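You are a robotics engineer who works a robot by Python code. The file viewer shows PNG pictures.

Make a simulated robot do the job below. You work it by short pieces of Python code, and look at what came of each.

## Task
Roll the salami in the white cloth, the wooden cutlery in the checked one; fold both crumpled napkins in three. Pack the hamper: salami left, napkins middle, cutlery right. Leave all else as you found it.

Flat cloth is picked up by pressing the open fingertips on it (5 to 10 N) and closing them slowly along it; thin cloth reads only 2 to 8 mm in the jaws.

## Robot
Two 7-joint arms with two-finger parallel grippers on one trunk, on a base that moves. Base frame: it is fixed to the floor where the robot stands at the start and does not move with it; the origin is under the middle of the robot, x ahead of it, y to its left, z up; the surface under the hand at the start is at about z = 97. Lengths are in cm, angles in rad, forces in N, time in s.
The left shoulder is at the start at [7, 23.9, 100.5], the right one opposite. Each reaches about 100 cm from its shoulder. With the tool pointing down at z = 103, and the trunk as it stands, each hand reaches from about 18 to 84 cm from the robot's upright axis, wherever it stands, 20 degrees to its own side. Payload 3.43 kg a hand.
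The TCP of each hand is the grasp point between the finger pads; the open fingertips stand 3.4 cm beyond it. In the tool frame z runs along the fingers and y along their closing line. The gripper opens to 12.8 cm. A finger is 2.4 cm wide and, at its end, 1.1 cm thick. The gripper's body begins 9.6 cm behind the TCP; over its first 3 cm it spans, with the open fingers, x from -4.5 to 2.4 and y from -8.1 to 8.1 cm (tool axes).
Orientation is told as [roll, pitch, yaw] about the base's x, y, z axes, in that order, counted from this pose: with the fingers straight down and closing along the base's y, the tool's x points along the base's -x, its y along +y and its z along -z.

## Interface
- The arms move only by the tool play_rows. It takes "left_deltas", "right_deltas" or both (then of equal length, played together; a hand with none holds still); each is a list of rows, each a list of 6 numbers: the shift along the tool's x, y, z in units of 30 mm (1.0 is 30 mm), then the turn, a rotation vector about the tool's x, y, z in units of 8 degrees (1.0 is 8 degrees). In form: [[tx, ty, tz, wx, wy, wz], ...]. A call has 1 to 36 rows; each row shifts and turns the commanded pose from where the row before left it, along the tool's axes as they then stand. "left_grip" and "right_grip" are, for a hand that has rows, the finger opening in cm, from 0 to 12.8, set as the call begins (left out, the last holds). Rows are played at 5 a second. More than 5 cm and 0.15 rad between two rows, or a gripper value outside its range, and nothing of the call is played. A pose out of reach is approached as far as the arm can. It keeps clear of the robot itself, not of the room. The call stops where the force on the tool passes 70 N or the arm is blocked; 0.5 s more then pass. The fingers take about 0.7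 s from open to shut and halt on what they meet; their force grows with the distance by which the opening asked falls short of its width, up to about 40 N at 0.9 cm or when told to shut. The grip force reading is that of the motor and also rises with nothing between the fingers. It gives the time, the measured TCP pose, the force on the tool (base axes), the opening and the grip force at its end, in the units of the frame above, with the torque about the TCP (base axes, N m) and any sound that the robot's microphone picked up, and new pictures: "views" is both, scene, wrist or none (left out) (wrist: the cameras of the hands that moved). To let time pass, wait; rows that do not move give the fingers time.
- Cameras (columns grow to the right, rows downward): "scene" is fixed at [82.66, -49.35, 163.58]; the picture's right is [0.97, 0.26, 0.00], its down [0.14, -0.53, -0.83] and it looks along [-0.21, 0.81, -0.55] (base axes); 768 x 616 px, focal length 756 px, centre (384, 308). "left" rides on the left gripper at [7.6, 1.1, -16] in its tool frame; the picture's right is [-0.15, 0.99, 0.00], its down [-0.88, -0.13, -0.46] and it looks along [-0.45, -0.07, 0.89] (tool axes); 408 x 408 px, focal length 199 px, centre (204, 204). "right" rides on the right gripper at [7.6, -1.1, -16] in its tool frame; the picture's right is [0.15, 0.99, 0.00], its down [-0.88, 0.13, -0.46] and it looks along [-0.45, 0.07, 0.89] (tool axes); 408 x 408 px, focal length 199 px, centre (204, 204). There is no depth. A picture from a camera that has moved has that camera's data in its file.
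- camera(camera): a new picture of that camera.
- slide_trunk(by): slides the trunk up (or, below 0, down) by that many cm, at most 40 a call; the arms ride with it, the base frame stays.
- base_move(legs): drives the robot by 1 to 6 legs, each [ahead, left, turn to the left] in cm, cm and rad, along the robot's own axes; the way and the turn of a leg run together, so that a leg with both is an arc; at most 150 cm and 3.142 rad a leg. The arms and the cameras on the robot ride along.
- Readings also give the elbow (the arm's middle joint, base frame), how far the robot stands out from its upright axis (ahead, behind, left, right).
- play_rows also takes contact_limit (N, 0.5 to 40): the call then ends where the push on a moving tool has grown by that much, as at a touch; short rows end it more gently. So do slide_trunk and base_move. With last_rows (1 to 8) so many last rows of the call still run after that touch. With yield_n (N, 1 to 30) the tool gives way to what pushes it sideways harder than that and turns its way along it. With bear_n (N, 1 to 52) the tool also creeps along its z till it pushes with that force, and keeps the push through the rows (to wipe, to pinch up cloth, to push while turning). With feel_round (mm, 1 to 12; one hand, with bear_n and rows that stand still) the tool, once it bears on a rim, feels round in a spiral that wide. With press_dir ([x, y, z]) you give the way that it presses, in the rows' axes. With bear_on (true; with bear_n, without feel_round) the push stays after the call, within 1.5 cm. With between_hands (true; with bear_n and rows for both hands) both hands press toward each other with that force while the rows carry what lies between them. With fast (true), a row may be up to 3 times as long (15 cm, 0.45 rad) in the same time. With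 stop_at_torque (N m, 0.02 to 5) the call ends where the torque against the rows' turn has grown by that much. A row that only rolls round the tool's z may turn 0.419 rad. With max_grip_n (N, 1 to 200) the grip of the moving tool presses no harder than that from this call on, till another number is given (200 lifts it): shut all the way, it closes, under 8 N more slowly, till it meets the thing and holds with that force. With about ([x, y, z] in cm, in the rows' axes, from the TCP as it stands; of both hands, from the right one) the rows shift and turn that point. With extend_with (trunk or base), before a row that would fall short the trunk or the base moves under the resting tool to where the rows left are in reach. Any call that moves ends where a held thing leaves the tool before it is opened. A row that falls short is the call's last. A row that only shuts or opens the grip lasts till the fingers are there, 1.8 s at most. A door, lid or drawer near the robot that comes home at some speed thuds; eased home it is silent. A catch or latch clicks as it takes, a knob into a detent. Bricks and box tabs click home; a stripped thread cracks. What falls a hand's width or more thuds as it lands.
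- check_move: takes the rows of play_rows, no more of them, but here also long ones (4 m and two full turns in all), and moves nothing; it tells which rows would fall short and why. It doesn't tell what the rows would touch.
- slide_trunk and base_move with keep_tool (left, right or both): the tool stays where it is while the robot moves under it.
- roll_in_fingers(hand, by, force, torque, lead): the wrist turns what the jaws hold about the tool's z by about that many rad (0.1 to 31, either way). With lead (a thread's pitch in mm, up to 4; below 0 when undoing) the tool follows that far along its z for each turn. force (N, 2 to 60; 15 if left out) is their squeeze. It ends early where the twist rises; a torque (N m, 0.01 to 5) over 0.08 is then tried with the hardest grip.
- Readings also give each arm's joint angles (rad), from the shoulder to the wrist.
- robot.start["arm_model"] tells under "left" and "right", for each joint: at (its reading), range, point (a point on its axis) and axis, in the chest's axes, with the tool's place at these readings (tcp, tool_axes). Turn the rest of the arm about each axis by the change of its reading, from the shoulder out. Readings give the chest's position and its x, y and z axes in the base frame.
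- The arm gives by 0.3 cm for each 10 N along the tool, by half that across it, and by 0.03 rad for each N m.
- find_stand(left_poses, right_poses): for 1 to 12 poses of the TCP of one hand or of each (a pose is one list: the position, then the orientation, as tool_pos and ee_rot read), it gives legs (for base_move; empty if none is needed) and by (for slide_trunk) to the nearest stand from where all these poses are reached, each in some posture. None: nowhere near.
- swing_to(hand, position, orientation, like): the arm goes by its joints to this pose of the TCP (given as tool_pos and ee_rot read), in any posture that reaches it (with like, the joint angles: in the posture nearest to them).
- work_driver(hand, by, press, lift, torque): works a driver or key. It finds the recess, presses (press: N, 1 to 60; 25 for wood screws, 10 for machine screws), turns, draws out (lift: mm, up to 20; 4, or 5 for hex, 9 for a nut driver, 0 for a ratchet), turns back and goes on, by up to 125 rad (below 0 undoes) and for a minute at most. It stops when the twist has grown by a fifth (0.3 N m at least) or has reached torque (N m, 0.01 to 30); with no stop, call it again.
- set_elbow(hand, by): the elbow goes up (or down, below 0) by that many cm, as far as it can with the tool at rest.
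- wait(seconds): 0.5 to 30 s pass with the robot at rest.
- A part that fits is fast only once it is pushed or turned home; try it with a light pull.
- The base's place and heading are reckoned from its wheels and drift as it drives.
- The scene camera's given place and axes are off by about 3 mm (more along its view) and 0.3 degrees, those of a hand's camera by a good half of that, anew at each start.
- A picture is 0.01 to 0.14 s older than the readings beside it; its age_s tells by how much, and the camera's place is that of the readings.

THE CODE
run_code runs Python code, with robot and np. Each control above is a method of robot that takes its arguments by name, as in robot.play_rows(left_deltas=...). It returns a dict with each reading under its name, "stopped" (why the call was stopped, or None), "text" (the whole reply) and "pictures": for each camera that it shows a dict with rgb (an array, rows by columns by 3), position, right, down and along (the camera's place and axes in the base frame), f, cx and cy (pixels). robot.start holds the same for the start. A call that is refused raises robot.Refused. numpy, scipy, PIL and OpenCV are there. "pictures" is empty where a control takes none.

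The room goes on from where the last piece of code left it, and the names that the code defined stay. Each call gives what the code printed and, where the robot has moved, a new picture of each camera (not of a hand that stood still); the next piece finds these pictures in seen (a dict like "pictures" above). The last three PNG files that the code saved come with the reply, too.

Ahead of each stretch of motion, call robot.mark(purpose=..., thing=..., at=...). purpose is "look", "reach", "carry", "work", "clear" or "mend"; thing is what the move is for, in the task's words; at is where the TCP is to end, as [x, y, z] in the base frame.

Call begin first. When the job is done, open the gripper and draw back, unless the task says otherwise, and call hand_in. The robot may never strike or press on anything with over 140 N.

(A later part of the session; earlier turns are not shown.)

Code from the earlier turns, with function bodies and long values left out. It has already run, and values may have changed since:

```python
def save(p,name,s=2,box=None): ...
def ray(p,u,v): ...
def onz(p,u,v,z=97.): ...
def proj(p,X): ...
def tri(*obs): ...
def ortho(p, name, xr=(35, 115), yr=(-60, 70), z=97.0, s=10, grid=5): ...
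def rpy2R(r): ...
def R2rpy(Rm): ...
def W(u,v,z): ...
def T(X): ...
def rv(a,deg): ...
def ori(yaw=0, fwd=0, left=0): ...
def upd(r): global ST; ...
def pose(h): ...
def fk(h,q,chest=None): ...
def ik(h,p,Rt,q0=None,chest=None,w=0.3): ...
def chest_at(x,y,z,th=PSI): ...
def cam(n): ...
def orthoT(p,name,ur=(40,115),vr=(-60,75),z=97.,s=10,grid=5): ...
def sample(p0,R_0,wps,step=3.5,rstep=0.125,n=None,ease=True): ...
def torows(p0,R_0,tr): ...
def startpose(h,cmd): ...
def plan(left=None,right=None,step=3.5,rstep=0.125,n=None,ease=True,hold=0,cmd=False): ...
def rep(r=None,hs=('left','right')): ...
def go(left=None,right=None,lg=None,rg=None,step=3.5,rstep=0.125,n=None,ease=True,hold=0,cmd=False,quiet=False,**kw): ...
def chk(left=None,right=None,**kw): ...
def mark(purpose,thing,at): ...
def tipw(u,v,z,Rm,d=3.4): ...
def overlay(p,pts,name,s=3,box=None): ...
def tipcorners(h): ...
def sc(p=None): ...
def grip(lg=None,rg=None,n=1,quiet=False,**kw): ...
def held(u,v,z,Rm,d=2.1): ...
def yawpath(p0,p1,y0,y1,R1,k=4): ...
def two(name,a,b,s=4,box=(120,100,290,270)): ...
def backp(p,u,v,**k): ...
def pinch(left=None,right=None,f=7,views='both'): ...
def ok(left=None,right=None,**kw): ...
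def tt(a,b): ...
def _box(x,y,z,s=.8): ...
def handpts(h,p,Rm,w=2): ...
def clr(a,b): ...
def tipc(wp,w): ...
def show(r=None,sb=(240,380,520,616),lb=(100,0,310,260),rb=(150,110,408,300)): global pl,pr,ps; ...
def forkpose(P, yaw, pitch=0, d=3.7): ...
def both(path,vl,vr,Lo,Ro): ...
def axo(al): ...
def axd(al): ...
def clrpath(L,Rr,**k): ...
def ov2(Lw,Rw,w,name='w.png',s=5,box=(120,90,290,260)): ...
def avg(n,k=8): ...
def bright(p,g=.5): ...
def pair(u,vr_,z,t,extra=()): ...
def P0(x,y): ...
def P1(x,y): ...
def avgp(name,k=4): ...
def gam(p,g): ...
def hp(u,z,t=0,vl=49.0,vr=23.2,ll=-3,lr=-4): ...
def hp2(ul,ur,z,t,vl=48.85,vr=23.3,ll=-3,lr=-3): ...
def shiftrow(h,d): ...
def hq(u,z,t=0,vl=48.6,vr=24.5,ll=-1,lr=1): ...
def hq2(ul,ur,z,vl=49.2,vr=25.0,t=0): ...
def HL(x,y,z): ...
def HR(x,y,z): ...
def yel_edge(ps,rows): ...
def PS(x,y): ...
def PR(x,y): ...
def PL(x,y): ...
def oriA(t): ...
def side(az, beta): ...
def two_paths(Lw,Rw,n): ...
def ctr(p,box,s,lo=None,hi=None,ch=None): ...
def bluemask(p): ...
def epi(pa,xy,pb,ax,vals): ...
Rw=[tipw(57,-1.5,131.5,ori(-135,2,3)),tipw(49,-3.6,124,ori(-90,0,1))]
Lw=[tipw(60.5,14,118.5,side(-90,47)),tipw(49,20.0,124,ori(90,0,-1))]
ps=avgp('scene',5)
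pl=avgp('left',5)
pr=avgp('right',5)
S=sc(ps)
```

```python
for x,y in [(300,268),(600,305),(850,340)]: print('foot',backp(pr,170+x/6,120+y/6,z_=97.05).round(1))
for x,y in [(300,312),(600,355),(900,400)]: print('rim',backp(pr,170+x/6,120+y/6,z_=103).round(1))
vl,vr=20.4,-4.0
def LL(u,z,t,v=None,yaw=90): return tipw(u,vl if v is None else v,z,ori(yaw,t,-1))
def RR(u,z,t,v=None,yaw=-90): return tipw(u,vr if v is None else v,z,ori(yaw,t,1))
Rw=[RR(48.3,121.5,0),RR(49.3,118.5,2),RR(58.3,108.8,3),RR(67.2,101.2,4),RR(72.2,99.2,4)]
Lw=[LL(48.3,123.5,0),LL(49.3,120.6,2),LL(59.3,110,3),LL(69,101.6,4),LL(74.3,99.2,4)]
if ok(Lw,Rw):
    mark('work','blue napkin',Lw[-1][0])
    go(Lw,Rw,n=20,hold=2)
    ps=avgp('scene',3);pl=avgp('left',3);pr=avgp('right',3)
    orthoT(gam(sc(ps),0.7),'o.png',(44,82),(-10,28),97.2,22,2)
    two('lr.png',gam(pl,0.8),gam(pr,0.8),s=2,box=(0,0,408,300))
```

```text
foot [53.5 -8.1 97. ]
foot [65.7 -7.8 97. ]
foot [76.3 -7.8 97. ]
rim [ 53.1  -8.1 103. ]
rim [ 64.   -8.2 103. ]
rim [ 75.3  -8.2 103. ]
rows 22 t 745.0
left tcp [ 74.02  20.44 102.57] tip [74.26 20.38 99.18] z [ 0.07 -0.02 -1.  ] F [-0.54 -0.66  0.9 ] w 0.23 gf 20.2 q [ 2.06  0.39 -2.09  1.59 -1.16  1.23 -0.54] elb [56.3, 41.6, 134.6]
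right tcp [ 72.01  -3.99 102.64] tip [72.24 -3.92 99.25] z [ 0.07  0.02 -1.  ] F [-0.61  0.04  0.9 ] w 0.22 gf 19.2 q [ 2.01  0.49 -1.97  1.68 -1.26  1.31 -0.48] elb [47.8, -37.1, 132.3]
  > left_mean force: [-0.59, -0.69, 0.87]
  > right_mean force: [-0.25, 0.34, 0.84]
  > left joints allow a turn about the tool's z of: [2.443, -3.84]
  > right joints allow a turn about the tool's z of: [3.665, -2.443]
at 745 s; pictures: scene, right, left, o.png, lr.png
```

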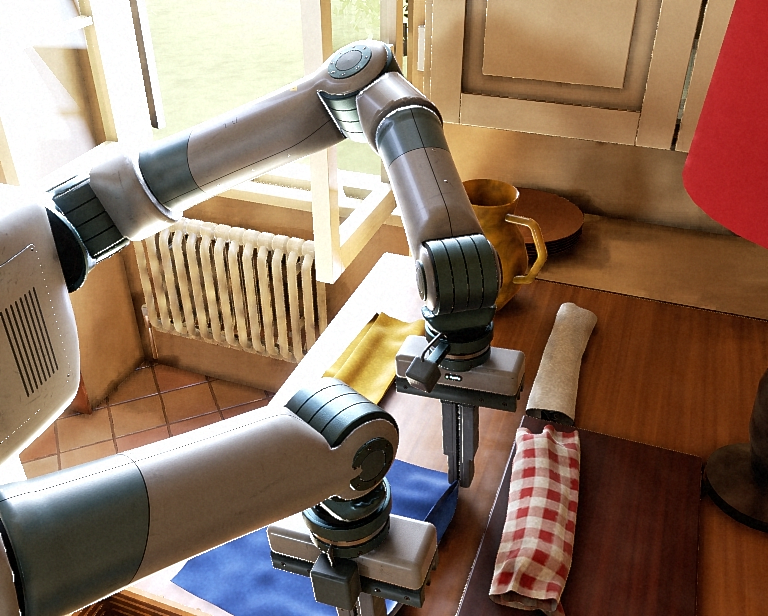

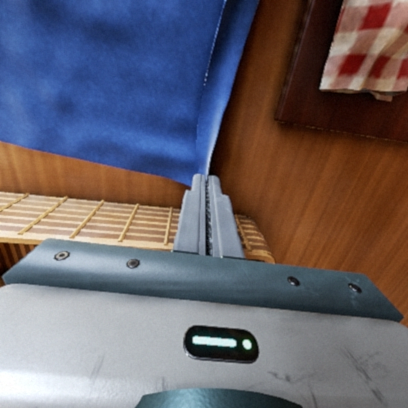

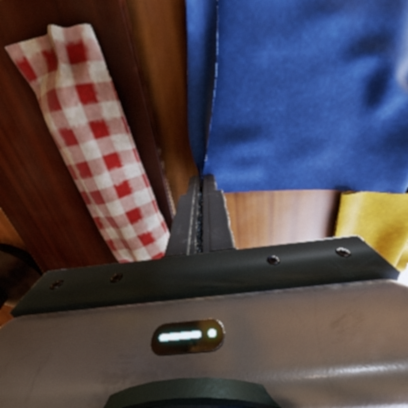

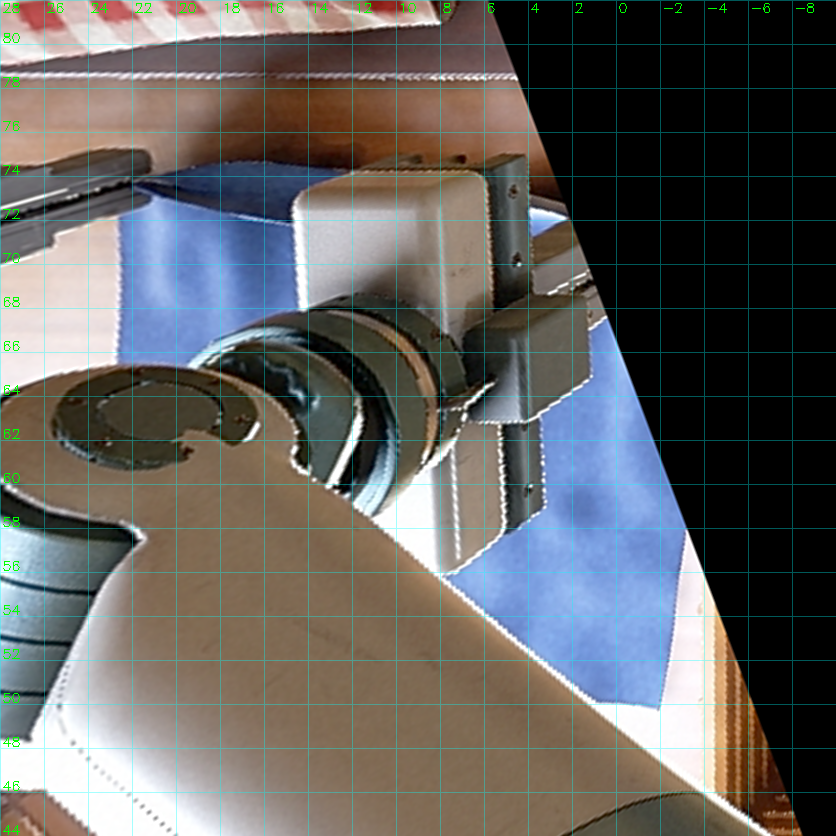

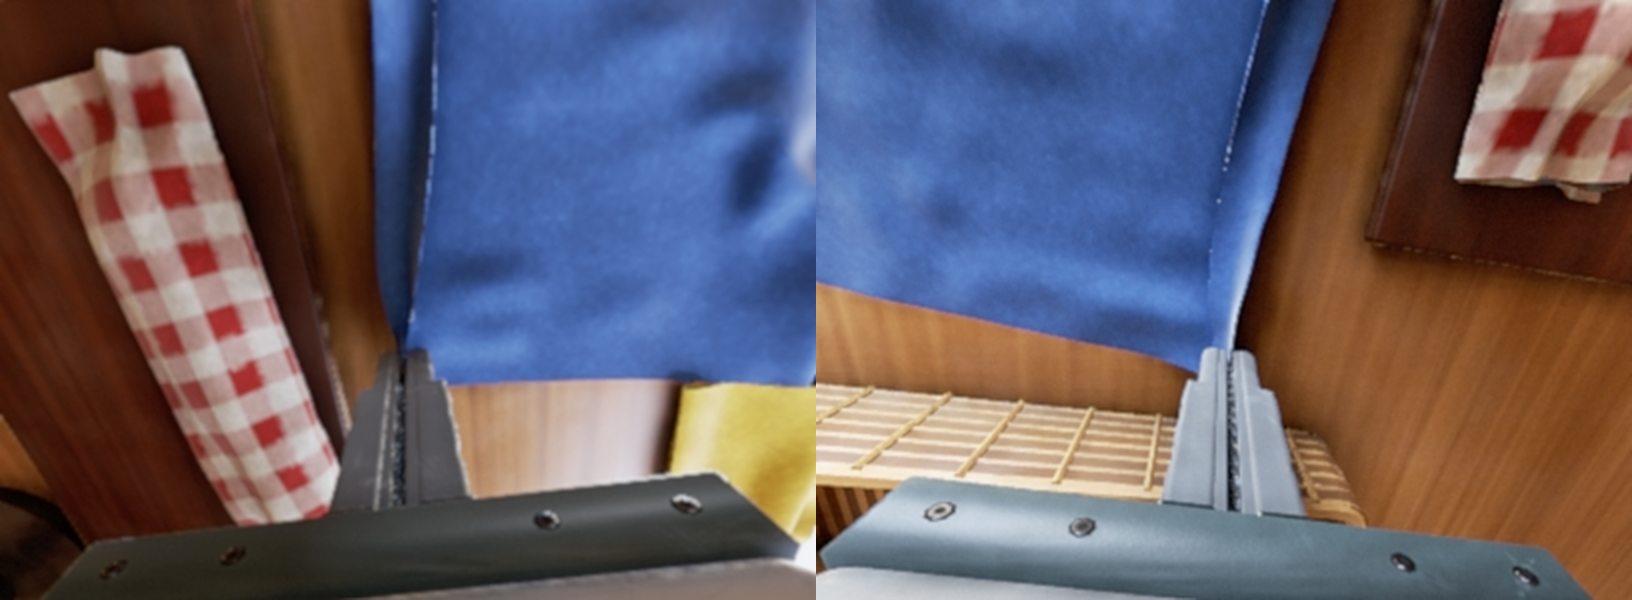

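```python
orthoT(gam(pl,0.8),'ol.png',(46,80),(-8,30),97.2,24,2)
orthoT(gam(pr,0.8),'or.png',(46,80),(-10,28),97.2,24,2)
save(gam(ps,0.7),'s.png',5,box=(260,300,490,560))
```

```text
at 745 s; pictures: ol.png, or.png, s.png
```

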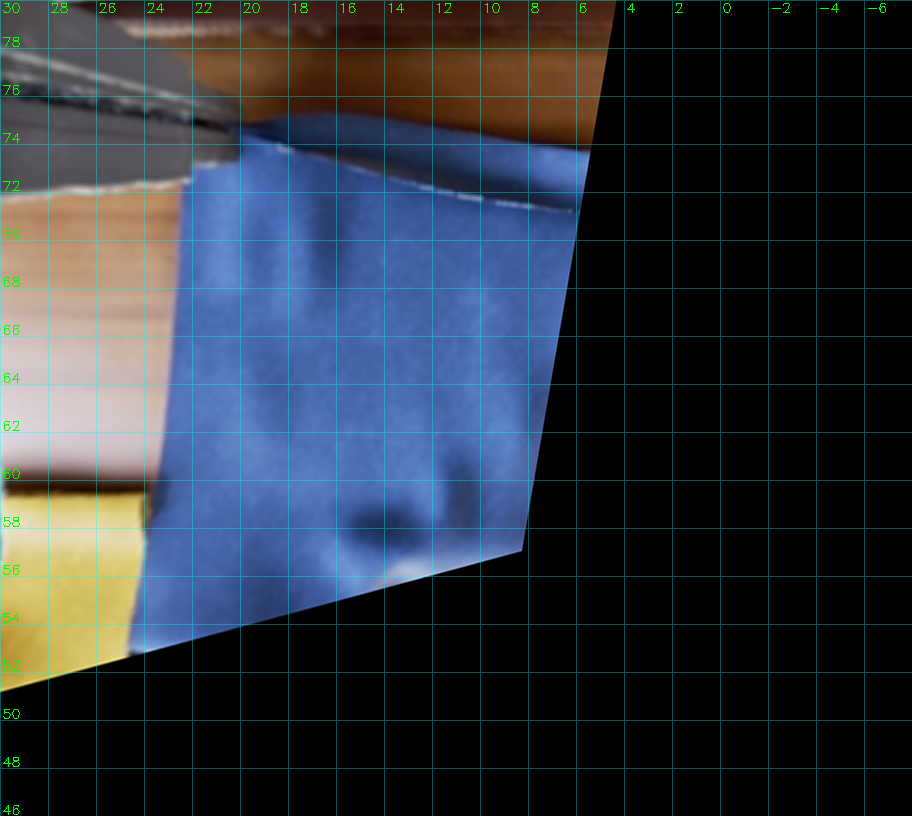

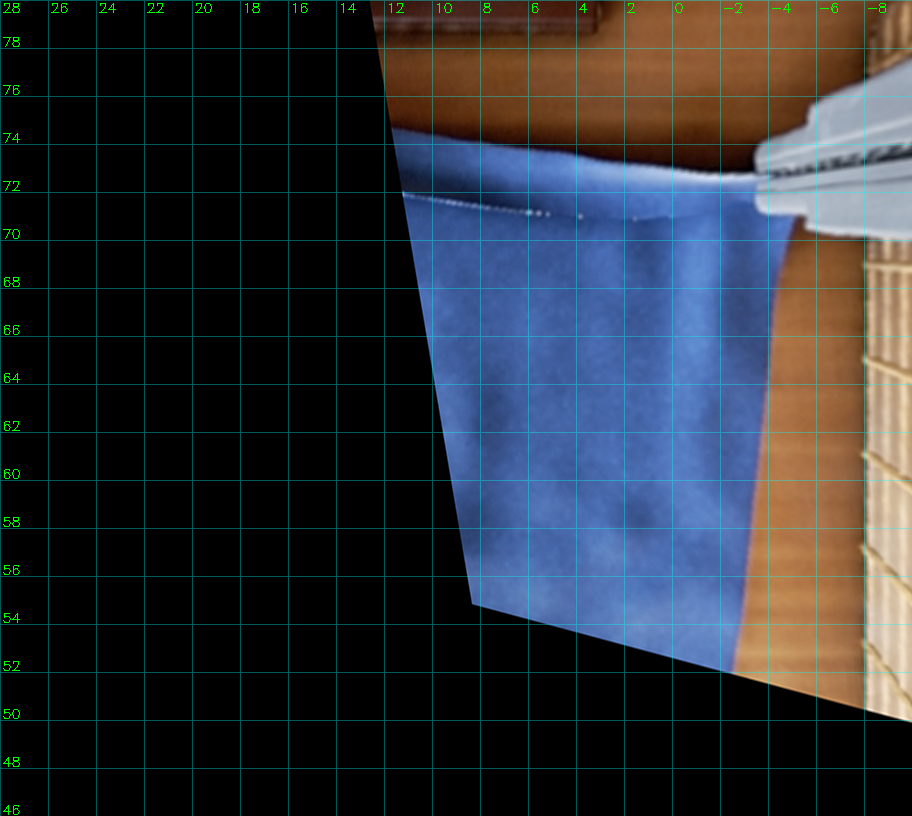

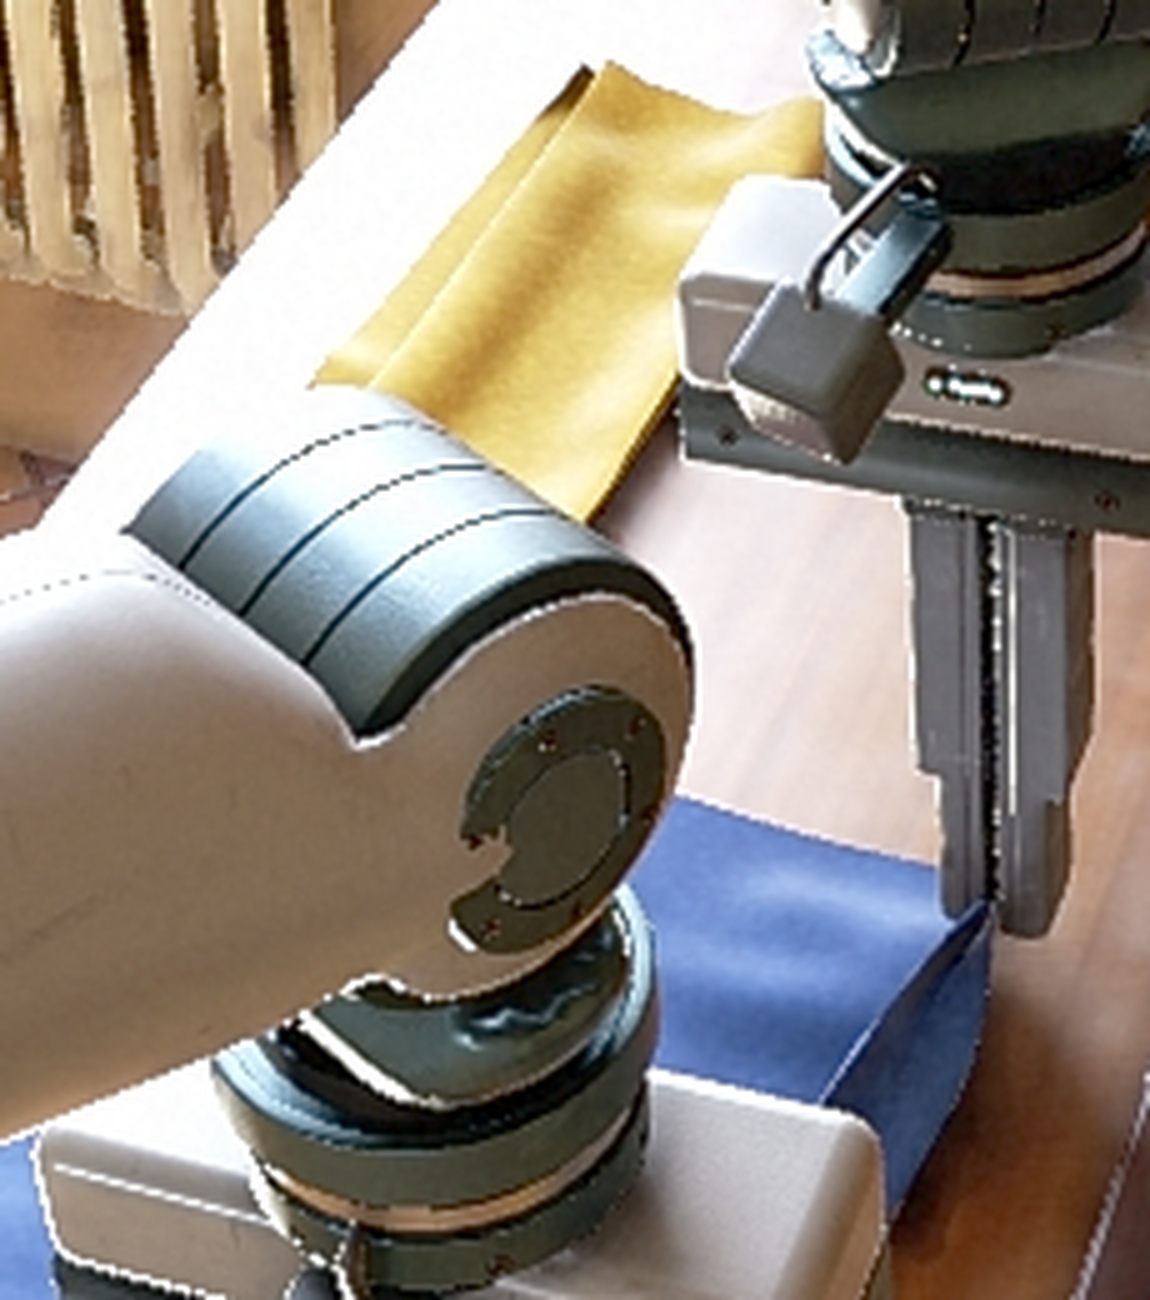

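```python
vl,vr=19.5,-4.9
Rw=[RR(76.5,99.3,4)];Lw=[LL(75.7,99.3,4)]
if ok(Lw,Rw):
    mark('work','blue napkin',Lw[-1][0])
    go(Lw,Rw,n=5,hold=1)
    ps=avgp('scene',3);pl=avgp('left',3);pr=avgp('right',3)
    orthoT(gam(sc(ps),0.7),'o.png',(44,82),(-10,28),97.2,22,2)
    orthoT(gam(pl,0.8),'ol.png',(46,80),(-8,30),97.2,24,2)
    orthoT(gam(pr,0.8),'or.png',(46,80),(-10,28),97.2,24,2)
```

```text
rows 6 t 746.4
left tcp [ 75.45  19.56 102.71] tip [75.68 19.5  99.32] z [ 0.07 -0.02 -1.  ] F [-0.64 -0.67  0.3 ] w 0.23 gf 21.0 q [ 2.04  0.36 -2.07  1.52 -1.15  1.25 -0.58] elb [56.8, 40.2, 134.1]
right tcp [ 76.28  -5.   102.64] tip [76.53 -4.94 99.25] z [ 0.07  0.02 -1.  ] F [-0.73  1.23  1.2 ] w 0.22 gf 19.3 q [ 1.98  0.46 -1.98  1.52 -1.25  1.33 -0.6 ] elb [48.8, -35.9, 131.5]
  > left joints allow a turn about the tool's z of: [2.443, -3.84]
  > right joints allow a turn about the tool's z of: [3.84, -2.443]
at 746 s; pictures: scene, right, left, o.png, ol.png, or.png
```

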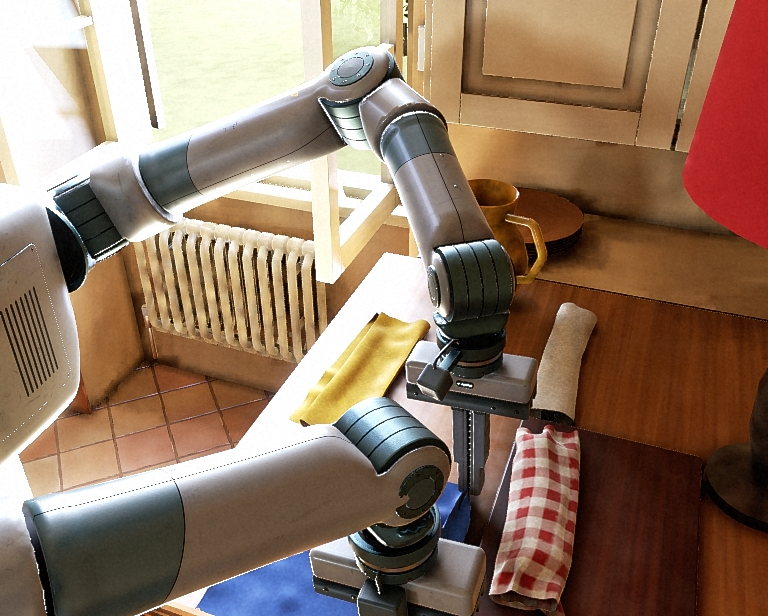

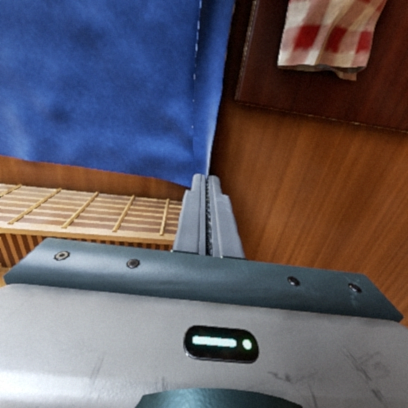

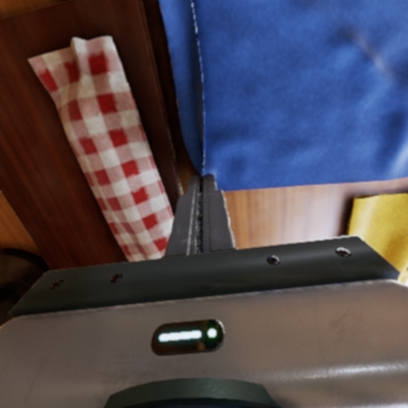

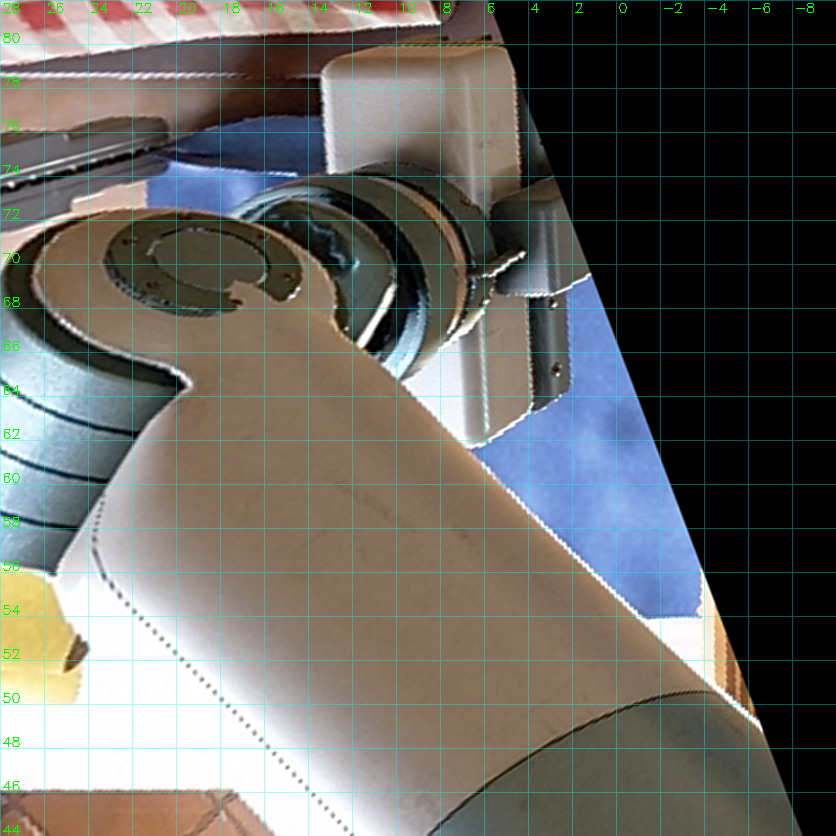

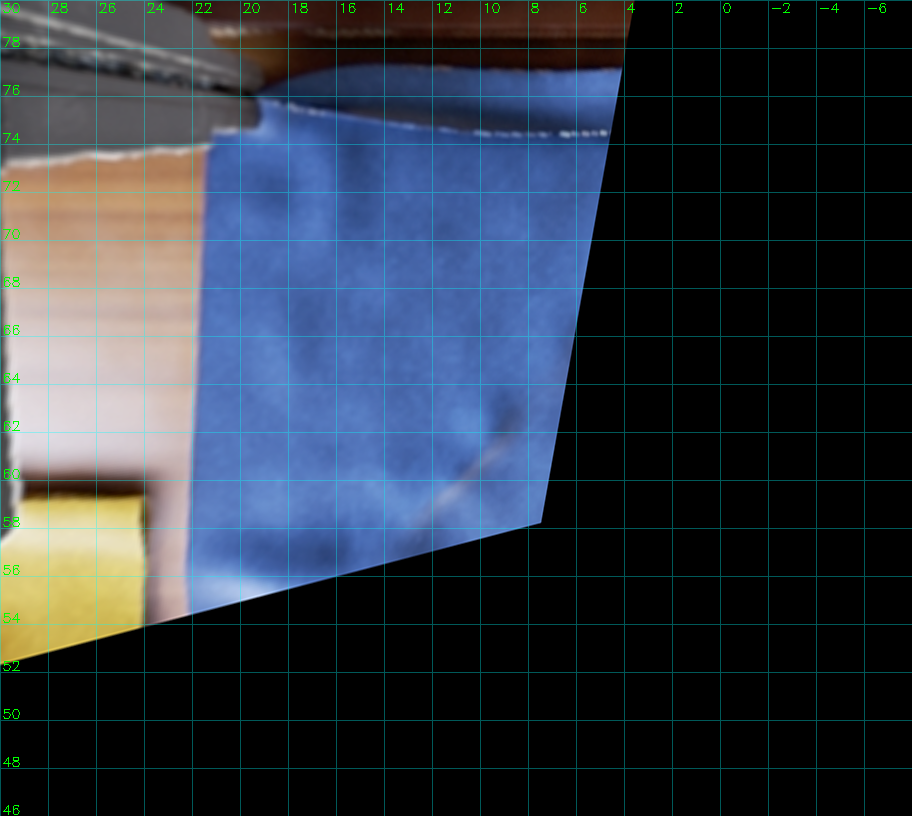

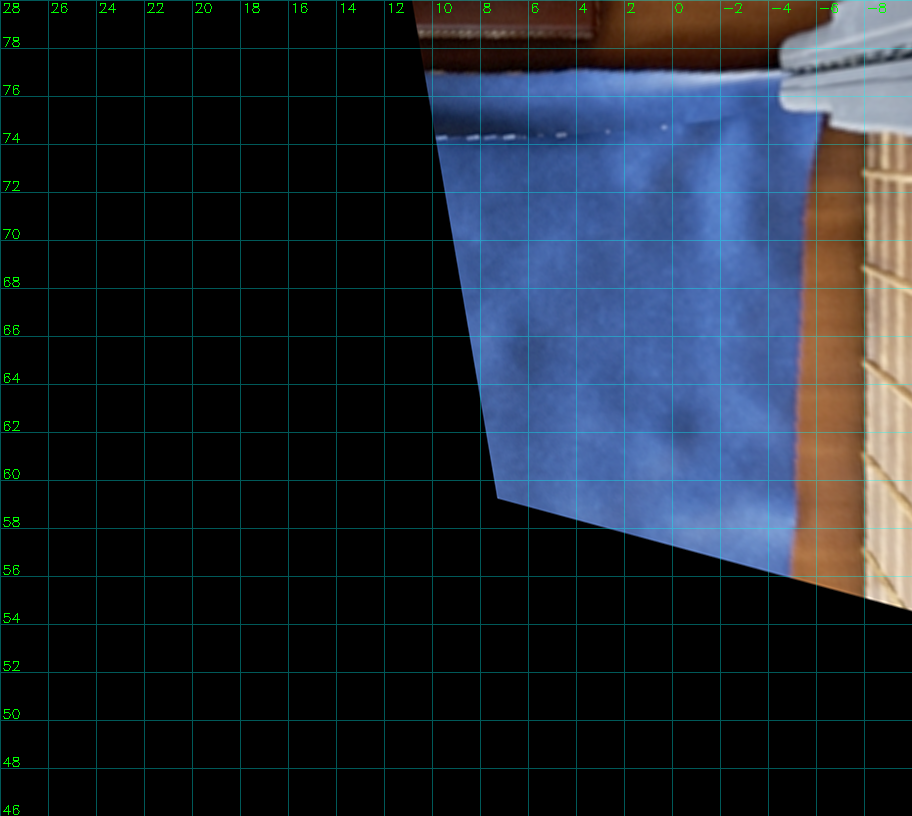

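```python
e=54.1
path=[(e+19,101.3,3,19.7),(e+15.5,102,2,19.85),(e+12.3,100.9,0,20),(e+11.3,99.5,0,20),(e+12,97.9,0,20)]
Lw=[LL(u,z,t,v) for u,z,t,v in path];Rw=[RR(u,z,t,v-24.4) for u,z,t,v in path]
if ok(Lw,Rw):
    mark('work','blue napkin',Lw[-1][0])
    go(Lw,Rw,n=12,hold=1)
    ps=avgp('scene',3);pl=avgp('left',3);pr=avgp('right',3)
    orthoT(gam(pl,0.8),'ol.png',(46,80),(-8,30),97.3,24,2)
    orthoT(gam(pr,0.8),'or.png',(46,80),(-10,28),97.3,24,2)
    two('lr.png',gam(pl,0.7),gam(pr,0.7),s=4,box=(110,30,310,230))
```

```text
rows 13 t 749.3
left tcp [ 66.09  20.05 101.31] tip [66.07 19.99 97.91] z [-0.01 -0.02 -1.  ] F [-0.39  0.87  0.3 ] w 0.23 gf 21.0 q [ 2.09  0.44 -2.08  1.81 -1.14  1.21 -0.39] elb [55.2, 43.7, 135.4]
right tcp [ 66.08  -4.48 101.41] tip [66.08 -4.42 98.01] z [-0.    0.02 -1.  ] F [-0.77 -0.38  1.1 ] w 0.22 gf 19.5 q [ 2.03  0.54 -1.98  1.84 -1.23  1.31 -0.39] elb [46.5, -38.9, 132.4]
  > left joints allow a turn about the tool's z of: [2.618, -3.665]
  > right joints allow a turn about the tool's z of: [3.665, -2.618]
at 749 s; pictures: scene, right, left, ol.png, or.png, lr.png
```

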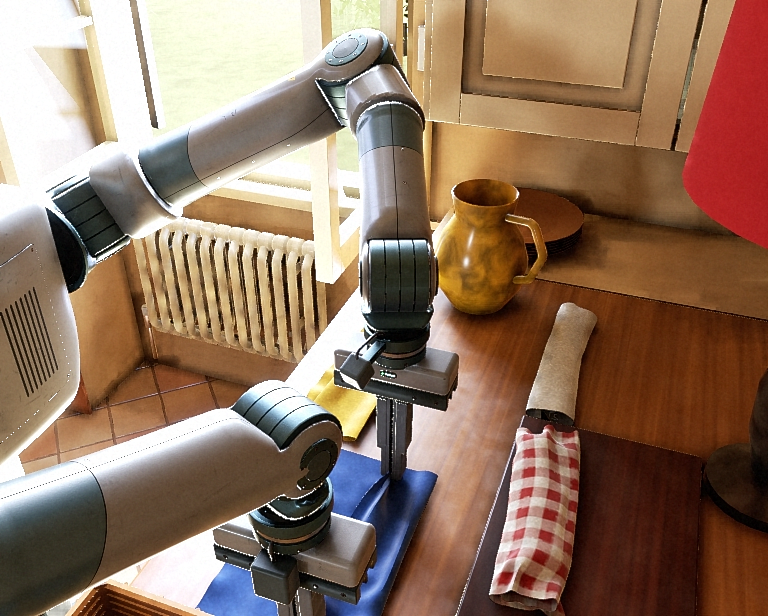

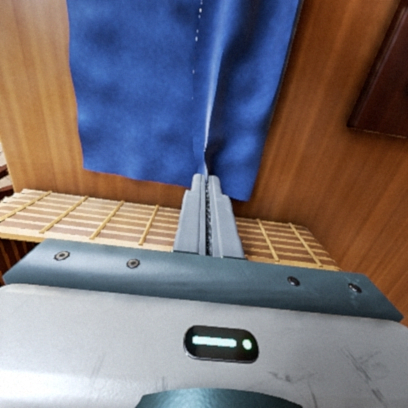

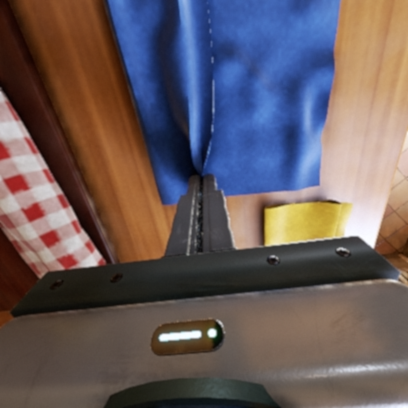

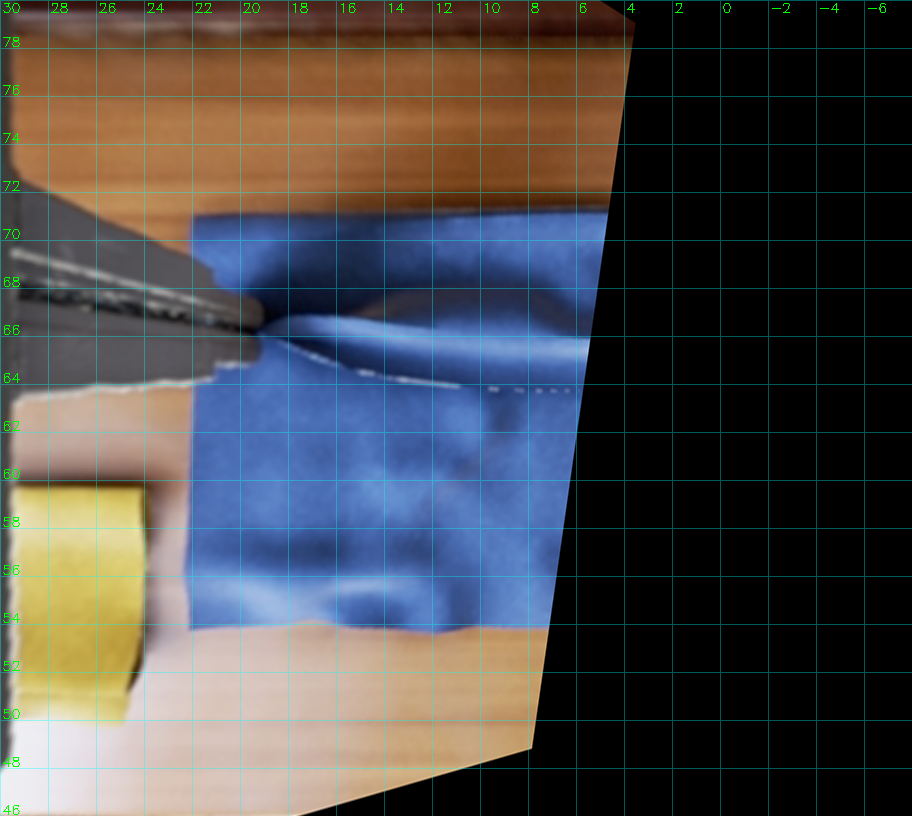

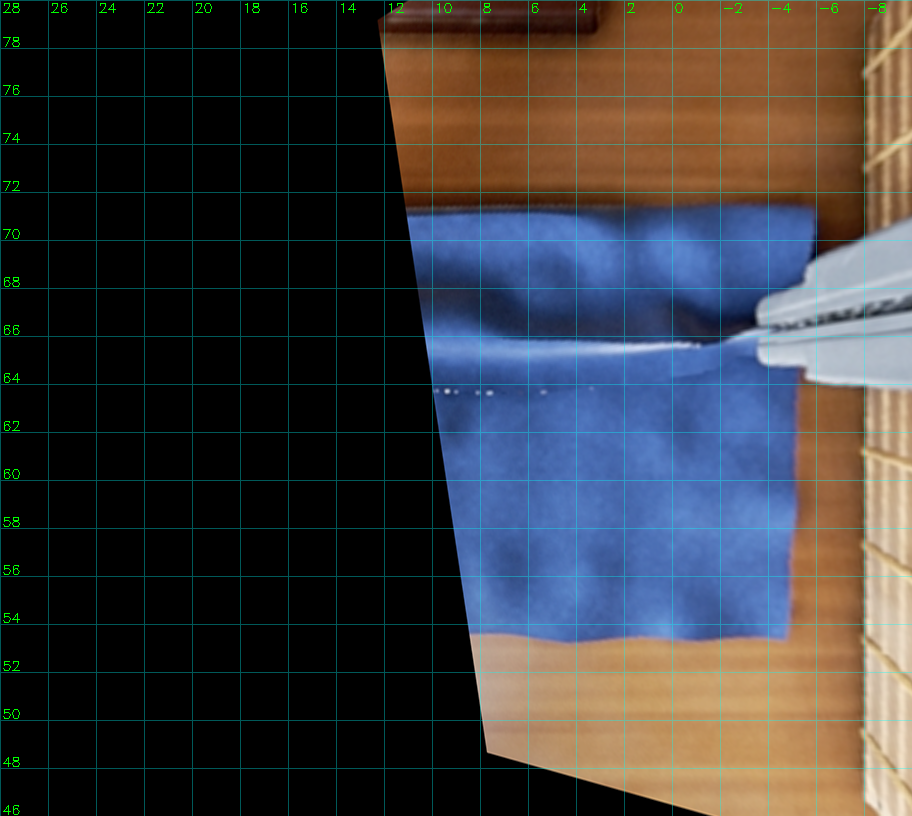

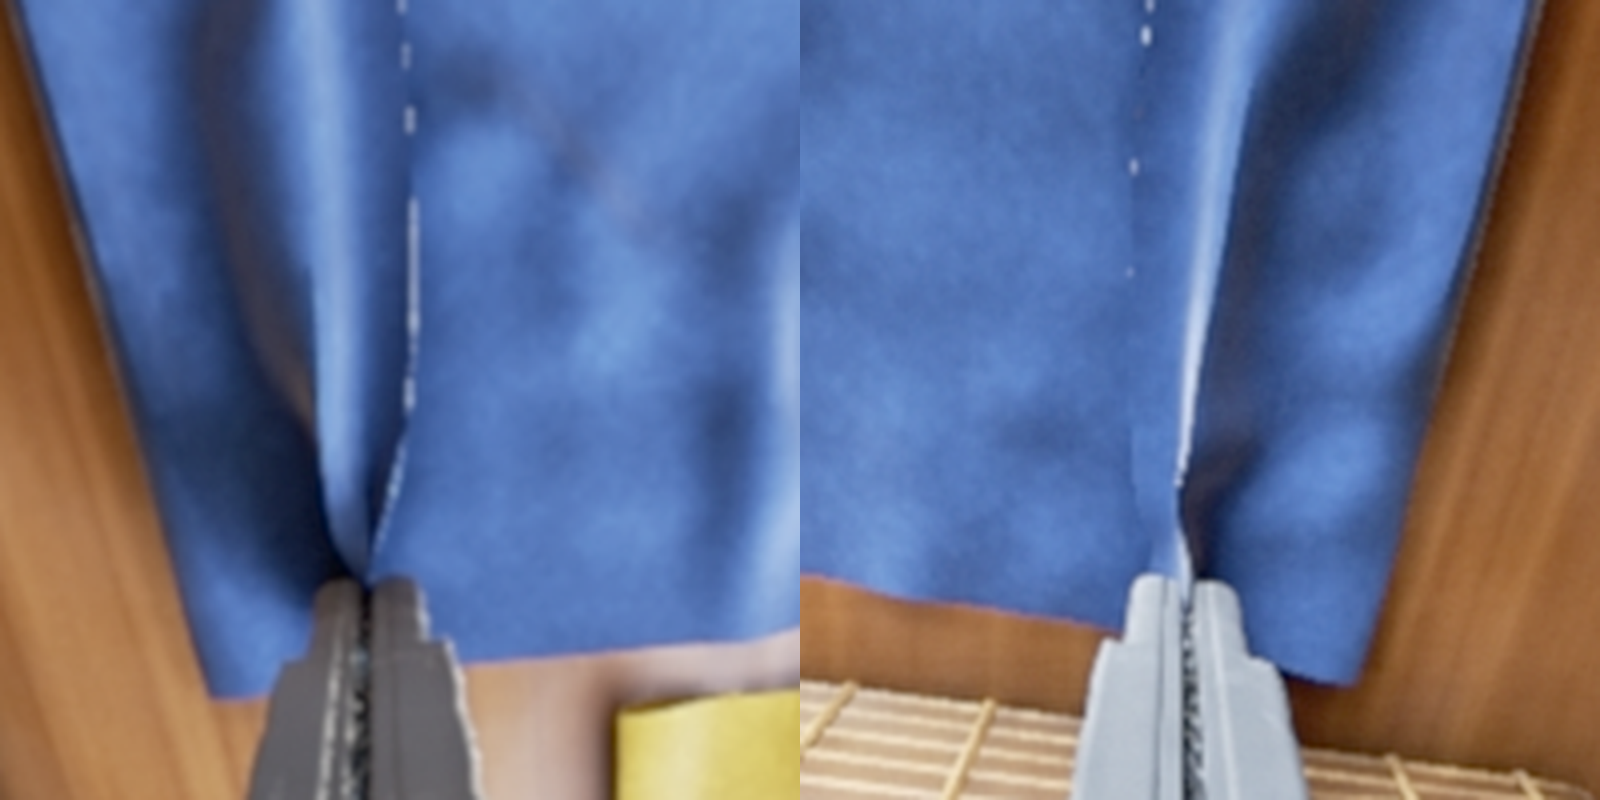

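```python
mark('work','blue napkin',LL(66.1,97.3,0,20)[0])
grip(0,0,n=3,bear_n=5)
grip(3.2,3.2,n=5,bear_n=5)
Lw=[LL(66.3,99.6,0,20),LL(69.5,102.5,0,20.3)];Rw=[RR(66.3,99.6,0,-4.4),RR(69.5,102.5,0,-4.2)]
mark('reach','blue napkin',LL(70.4,97.4,0,20.3)[0])
go(Lw,Rw,hold=1)
ps=avgp('scene',3);pl=avgp('left',3);pr=avgp('right',3)
orthoT(gam(pl,0.8),'ol.png',(46,80),(-8,30),97.3,24,2)
orthoT(gam(pr,0.8),'or.png',(46,80),(-10,28),97.3,24,2)
two('lr.png',gam(pl,0.7),gam(pr,0.7),s=4,box=(110,30,310,230))
```

```text
left tcp [ 66.16  20.03 100.81] tip [66.14 19.97 97.41] z [-0.   -0.02 -1.  ] F [-0.89 -0.19  0.3 ] w 0.23 gf 20.6 q [ 2.09  0.44 -2.09  1.81 -1.15  1.2  -0.39] elb [55.4, 43.6, 135.1]
right tcp [ 66.07  -4.42 101.19] tip [66.07 -4.36 97.79] z [-0.    0.02 -1.  ] F [-0.3  -0.03  1.2 ] w 0.22 gf 19.0 q [ 2.02  0.54 -1.98  1.84 -1.23  1.31 -0.39] elb [46.5, -38.9, 132.3]
  > left_mean force: [-0.41, 0.08, 0.23]
  > right_mean force: [-0.27, -0.01, 1.16]
  > left joints allow a turn about the tool's z of: [2.618, -3.665]
  > right joints allow a turn about the tool's z of: [3.665, -2.618]
left tcp [ 66.11  20.05 100.76] tip [66.11 20.   97.36] z [ 0.   -0.02 -1.  ] F [-0.41  0.06  0.3 ] w 3.23 gf 0.0 q [ 2.09  0.44 -2.09  1.82 -1.16  1.2  -0.38] elb [55.4, 43.6, 135.1]
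right tcp [ 66.07  -4.43 100.61] tip [66.07 -4.37 97.21] z [-0.    0.02 -1.  ] F [-0.43 -0.75  4.7 ] w 3.22 gf 0.1 q [ 2.01  0.54 -1.98  1.85 -1.24  1.3  -0.39] elb [46.7, -38.9, 132.0]
  > left_mean force: [-0.43, 0.01, 0.14]
  > right_mean force: [-0.55, -0.83, 4.96]
  > left joints allow a turn about the tool's z of: [2.618, -3.665]
  > right joints allow a turn about the tool's z of: [3.665, -2.618]
rows 5 t 757.6
left tcp [ 69.48  20.3  105.93] tip [ 69.47  20.24 102.53] z [-0.   -0.02 -1.  ] F [0.2  0.02 0.4 ] w 3.23 gf 0.1 q [ 2.11  0.42 -2.03  1.66 -1.08  1.32 -0.51] elb [55.1, 43.0, 136.2]
right tcp [ 69.47  -4.29 105.76] tip [ 69.46  -4.23 102.36] z [-0.    0.02 -1.  ] F [-0.92  0.11  0.7 ] w 3.22 gf 0.0 q [ 2.04  0.51 -1.93  1.69 -1.17  1.4  -0.5 ] elb [46.9, -37.5, 133.5]
  > left joints allow a turn about the tool's z of: [2.618, -3.84]
  > right joints allow a turn about the tool's z of: [3.84, -2.443]
at 758 s; pictures: scene, right, left, ol.png, or.png, lr.png
```

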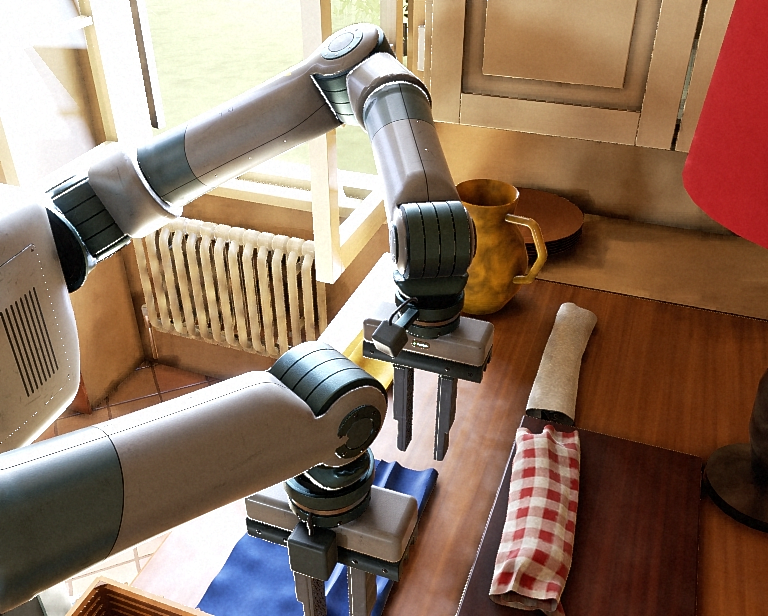

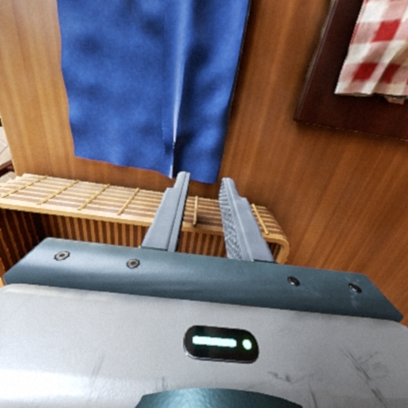

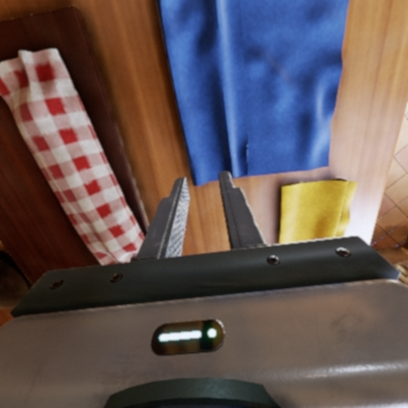

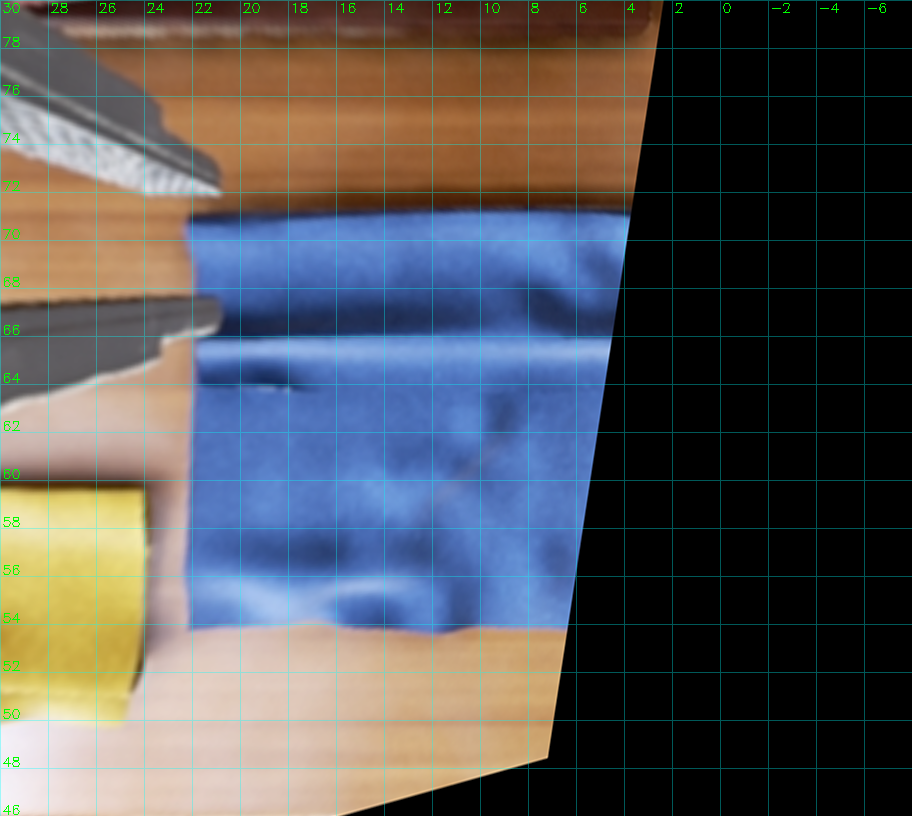

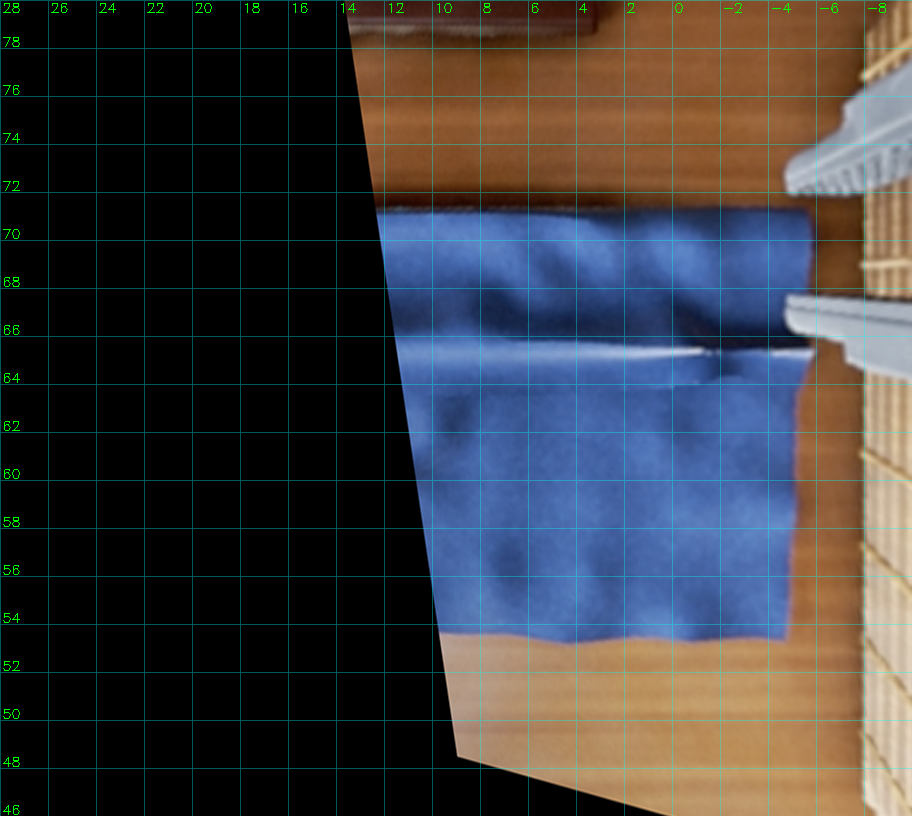

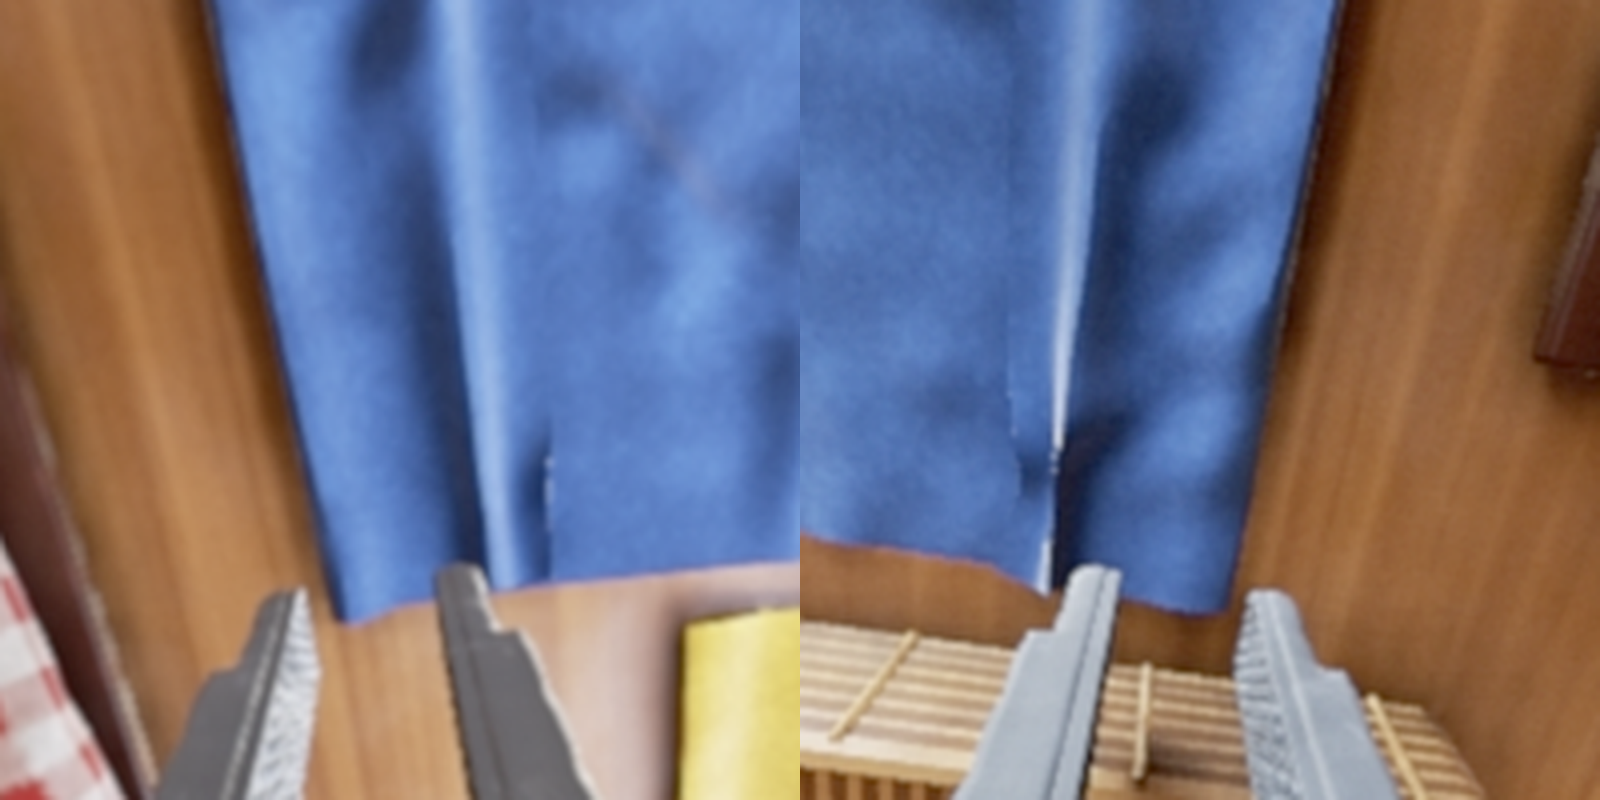

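```python
vl,vr=20.5,-4.1
Lw=[tipw(70.05,vl,99.5,ori(90)),tipw(70.05,vl,97.25,ori(90))+(1.5,)];Rw=[tipw(70.35,vr,99.5,ori(-90)),tipw(70.35,vr,97.25,ori(-90))+(1.5,)]
print(clr(Lw[-1],Rw[-1]))
mark('reach','blue napkin',Lw[-1][0])
go(Lw,Rw,lg=2.6,rg=2.6,quiet=True)
r=grip(2.6,2.6,n=4,bear_n=6)
fl,fr=r['left_mean force'][2],r['right_mean force'][2]
if min(fl,fr)>4:
    grip(0,0,n=7,max_grip_n=7,bear_n=6)
pl=avgp('left',2);pr=avgp('right',2)
two('lr.png',gam(pl,0.7),gam(pr,0.7),s=4,box=(110,30,310,230))
```

```text
3.6124783736376913
left tcp [ 70.08  20.56 100.59] tip [70.08 20.55 97.19] z [ 0. -0. -1.] F [-0.28  0.78  6.7 ] w 2.56 gf 0.0 q [ 2.05  0.41 -2.08  1.68 -1.15  1.24 -0.48] elb [56.4, 42.4, 133.9]
right tcp [ 70.4   -4.06 100.6 ] tip [70.4  -4.06 97.2 ] z [ 0.  0. -1.] F [0.89 1.19 6.  ] w 2.7 gf 0.1 q [ 1.98  0.48 -1.98  1.68 -1.23  1.33 -0.48] elb [48.4, -36.8, 131.3]
  > left_mean force: [-0.44, 0.31, 4.02]
  > right_mean force: [0.43, 0.62, 3.26]
  > left joints allow a turn about the tool's z of: [2.618, -3.665]
  > right joints allow a turn about the tool's z of: [3.665, -2.443]
at 760 s; pictures: scene, right, left, lr.png
```

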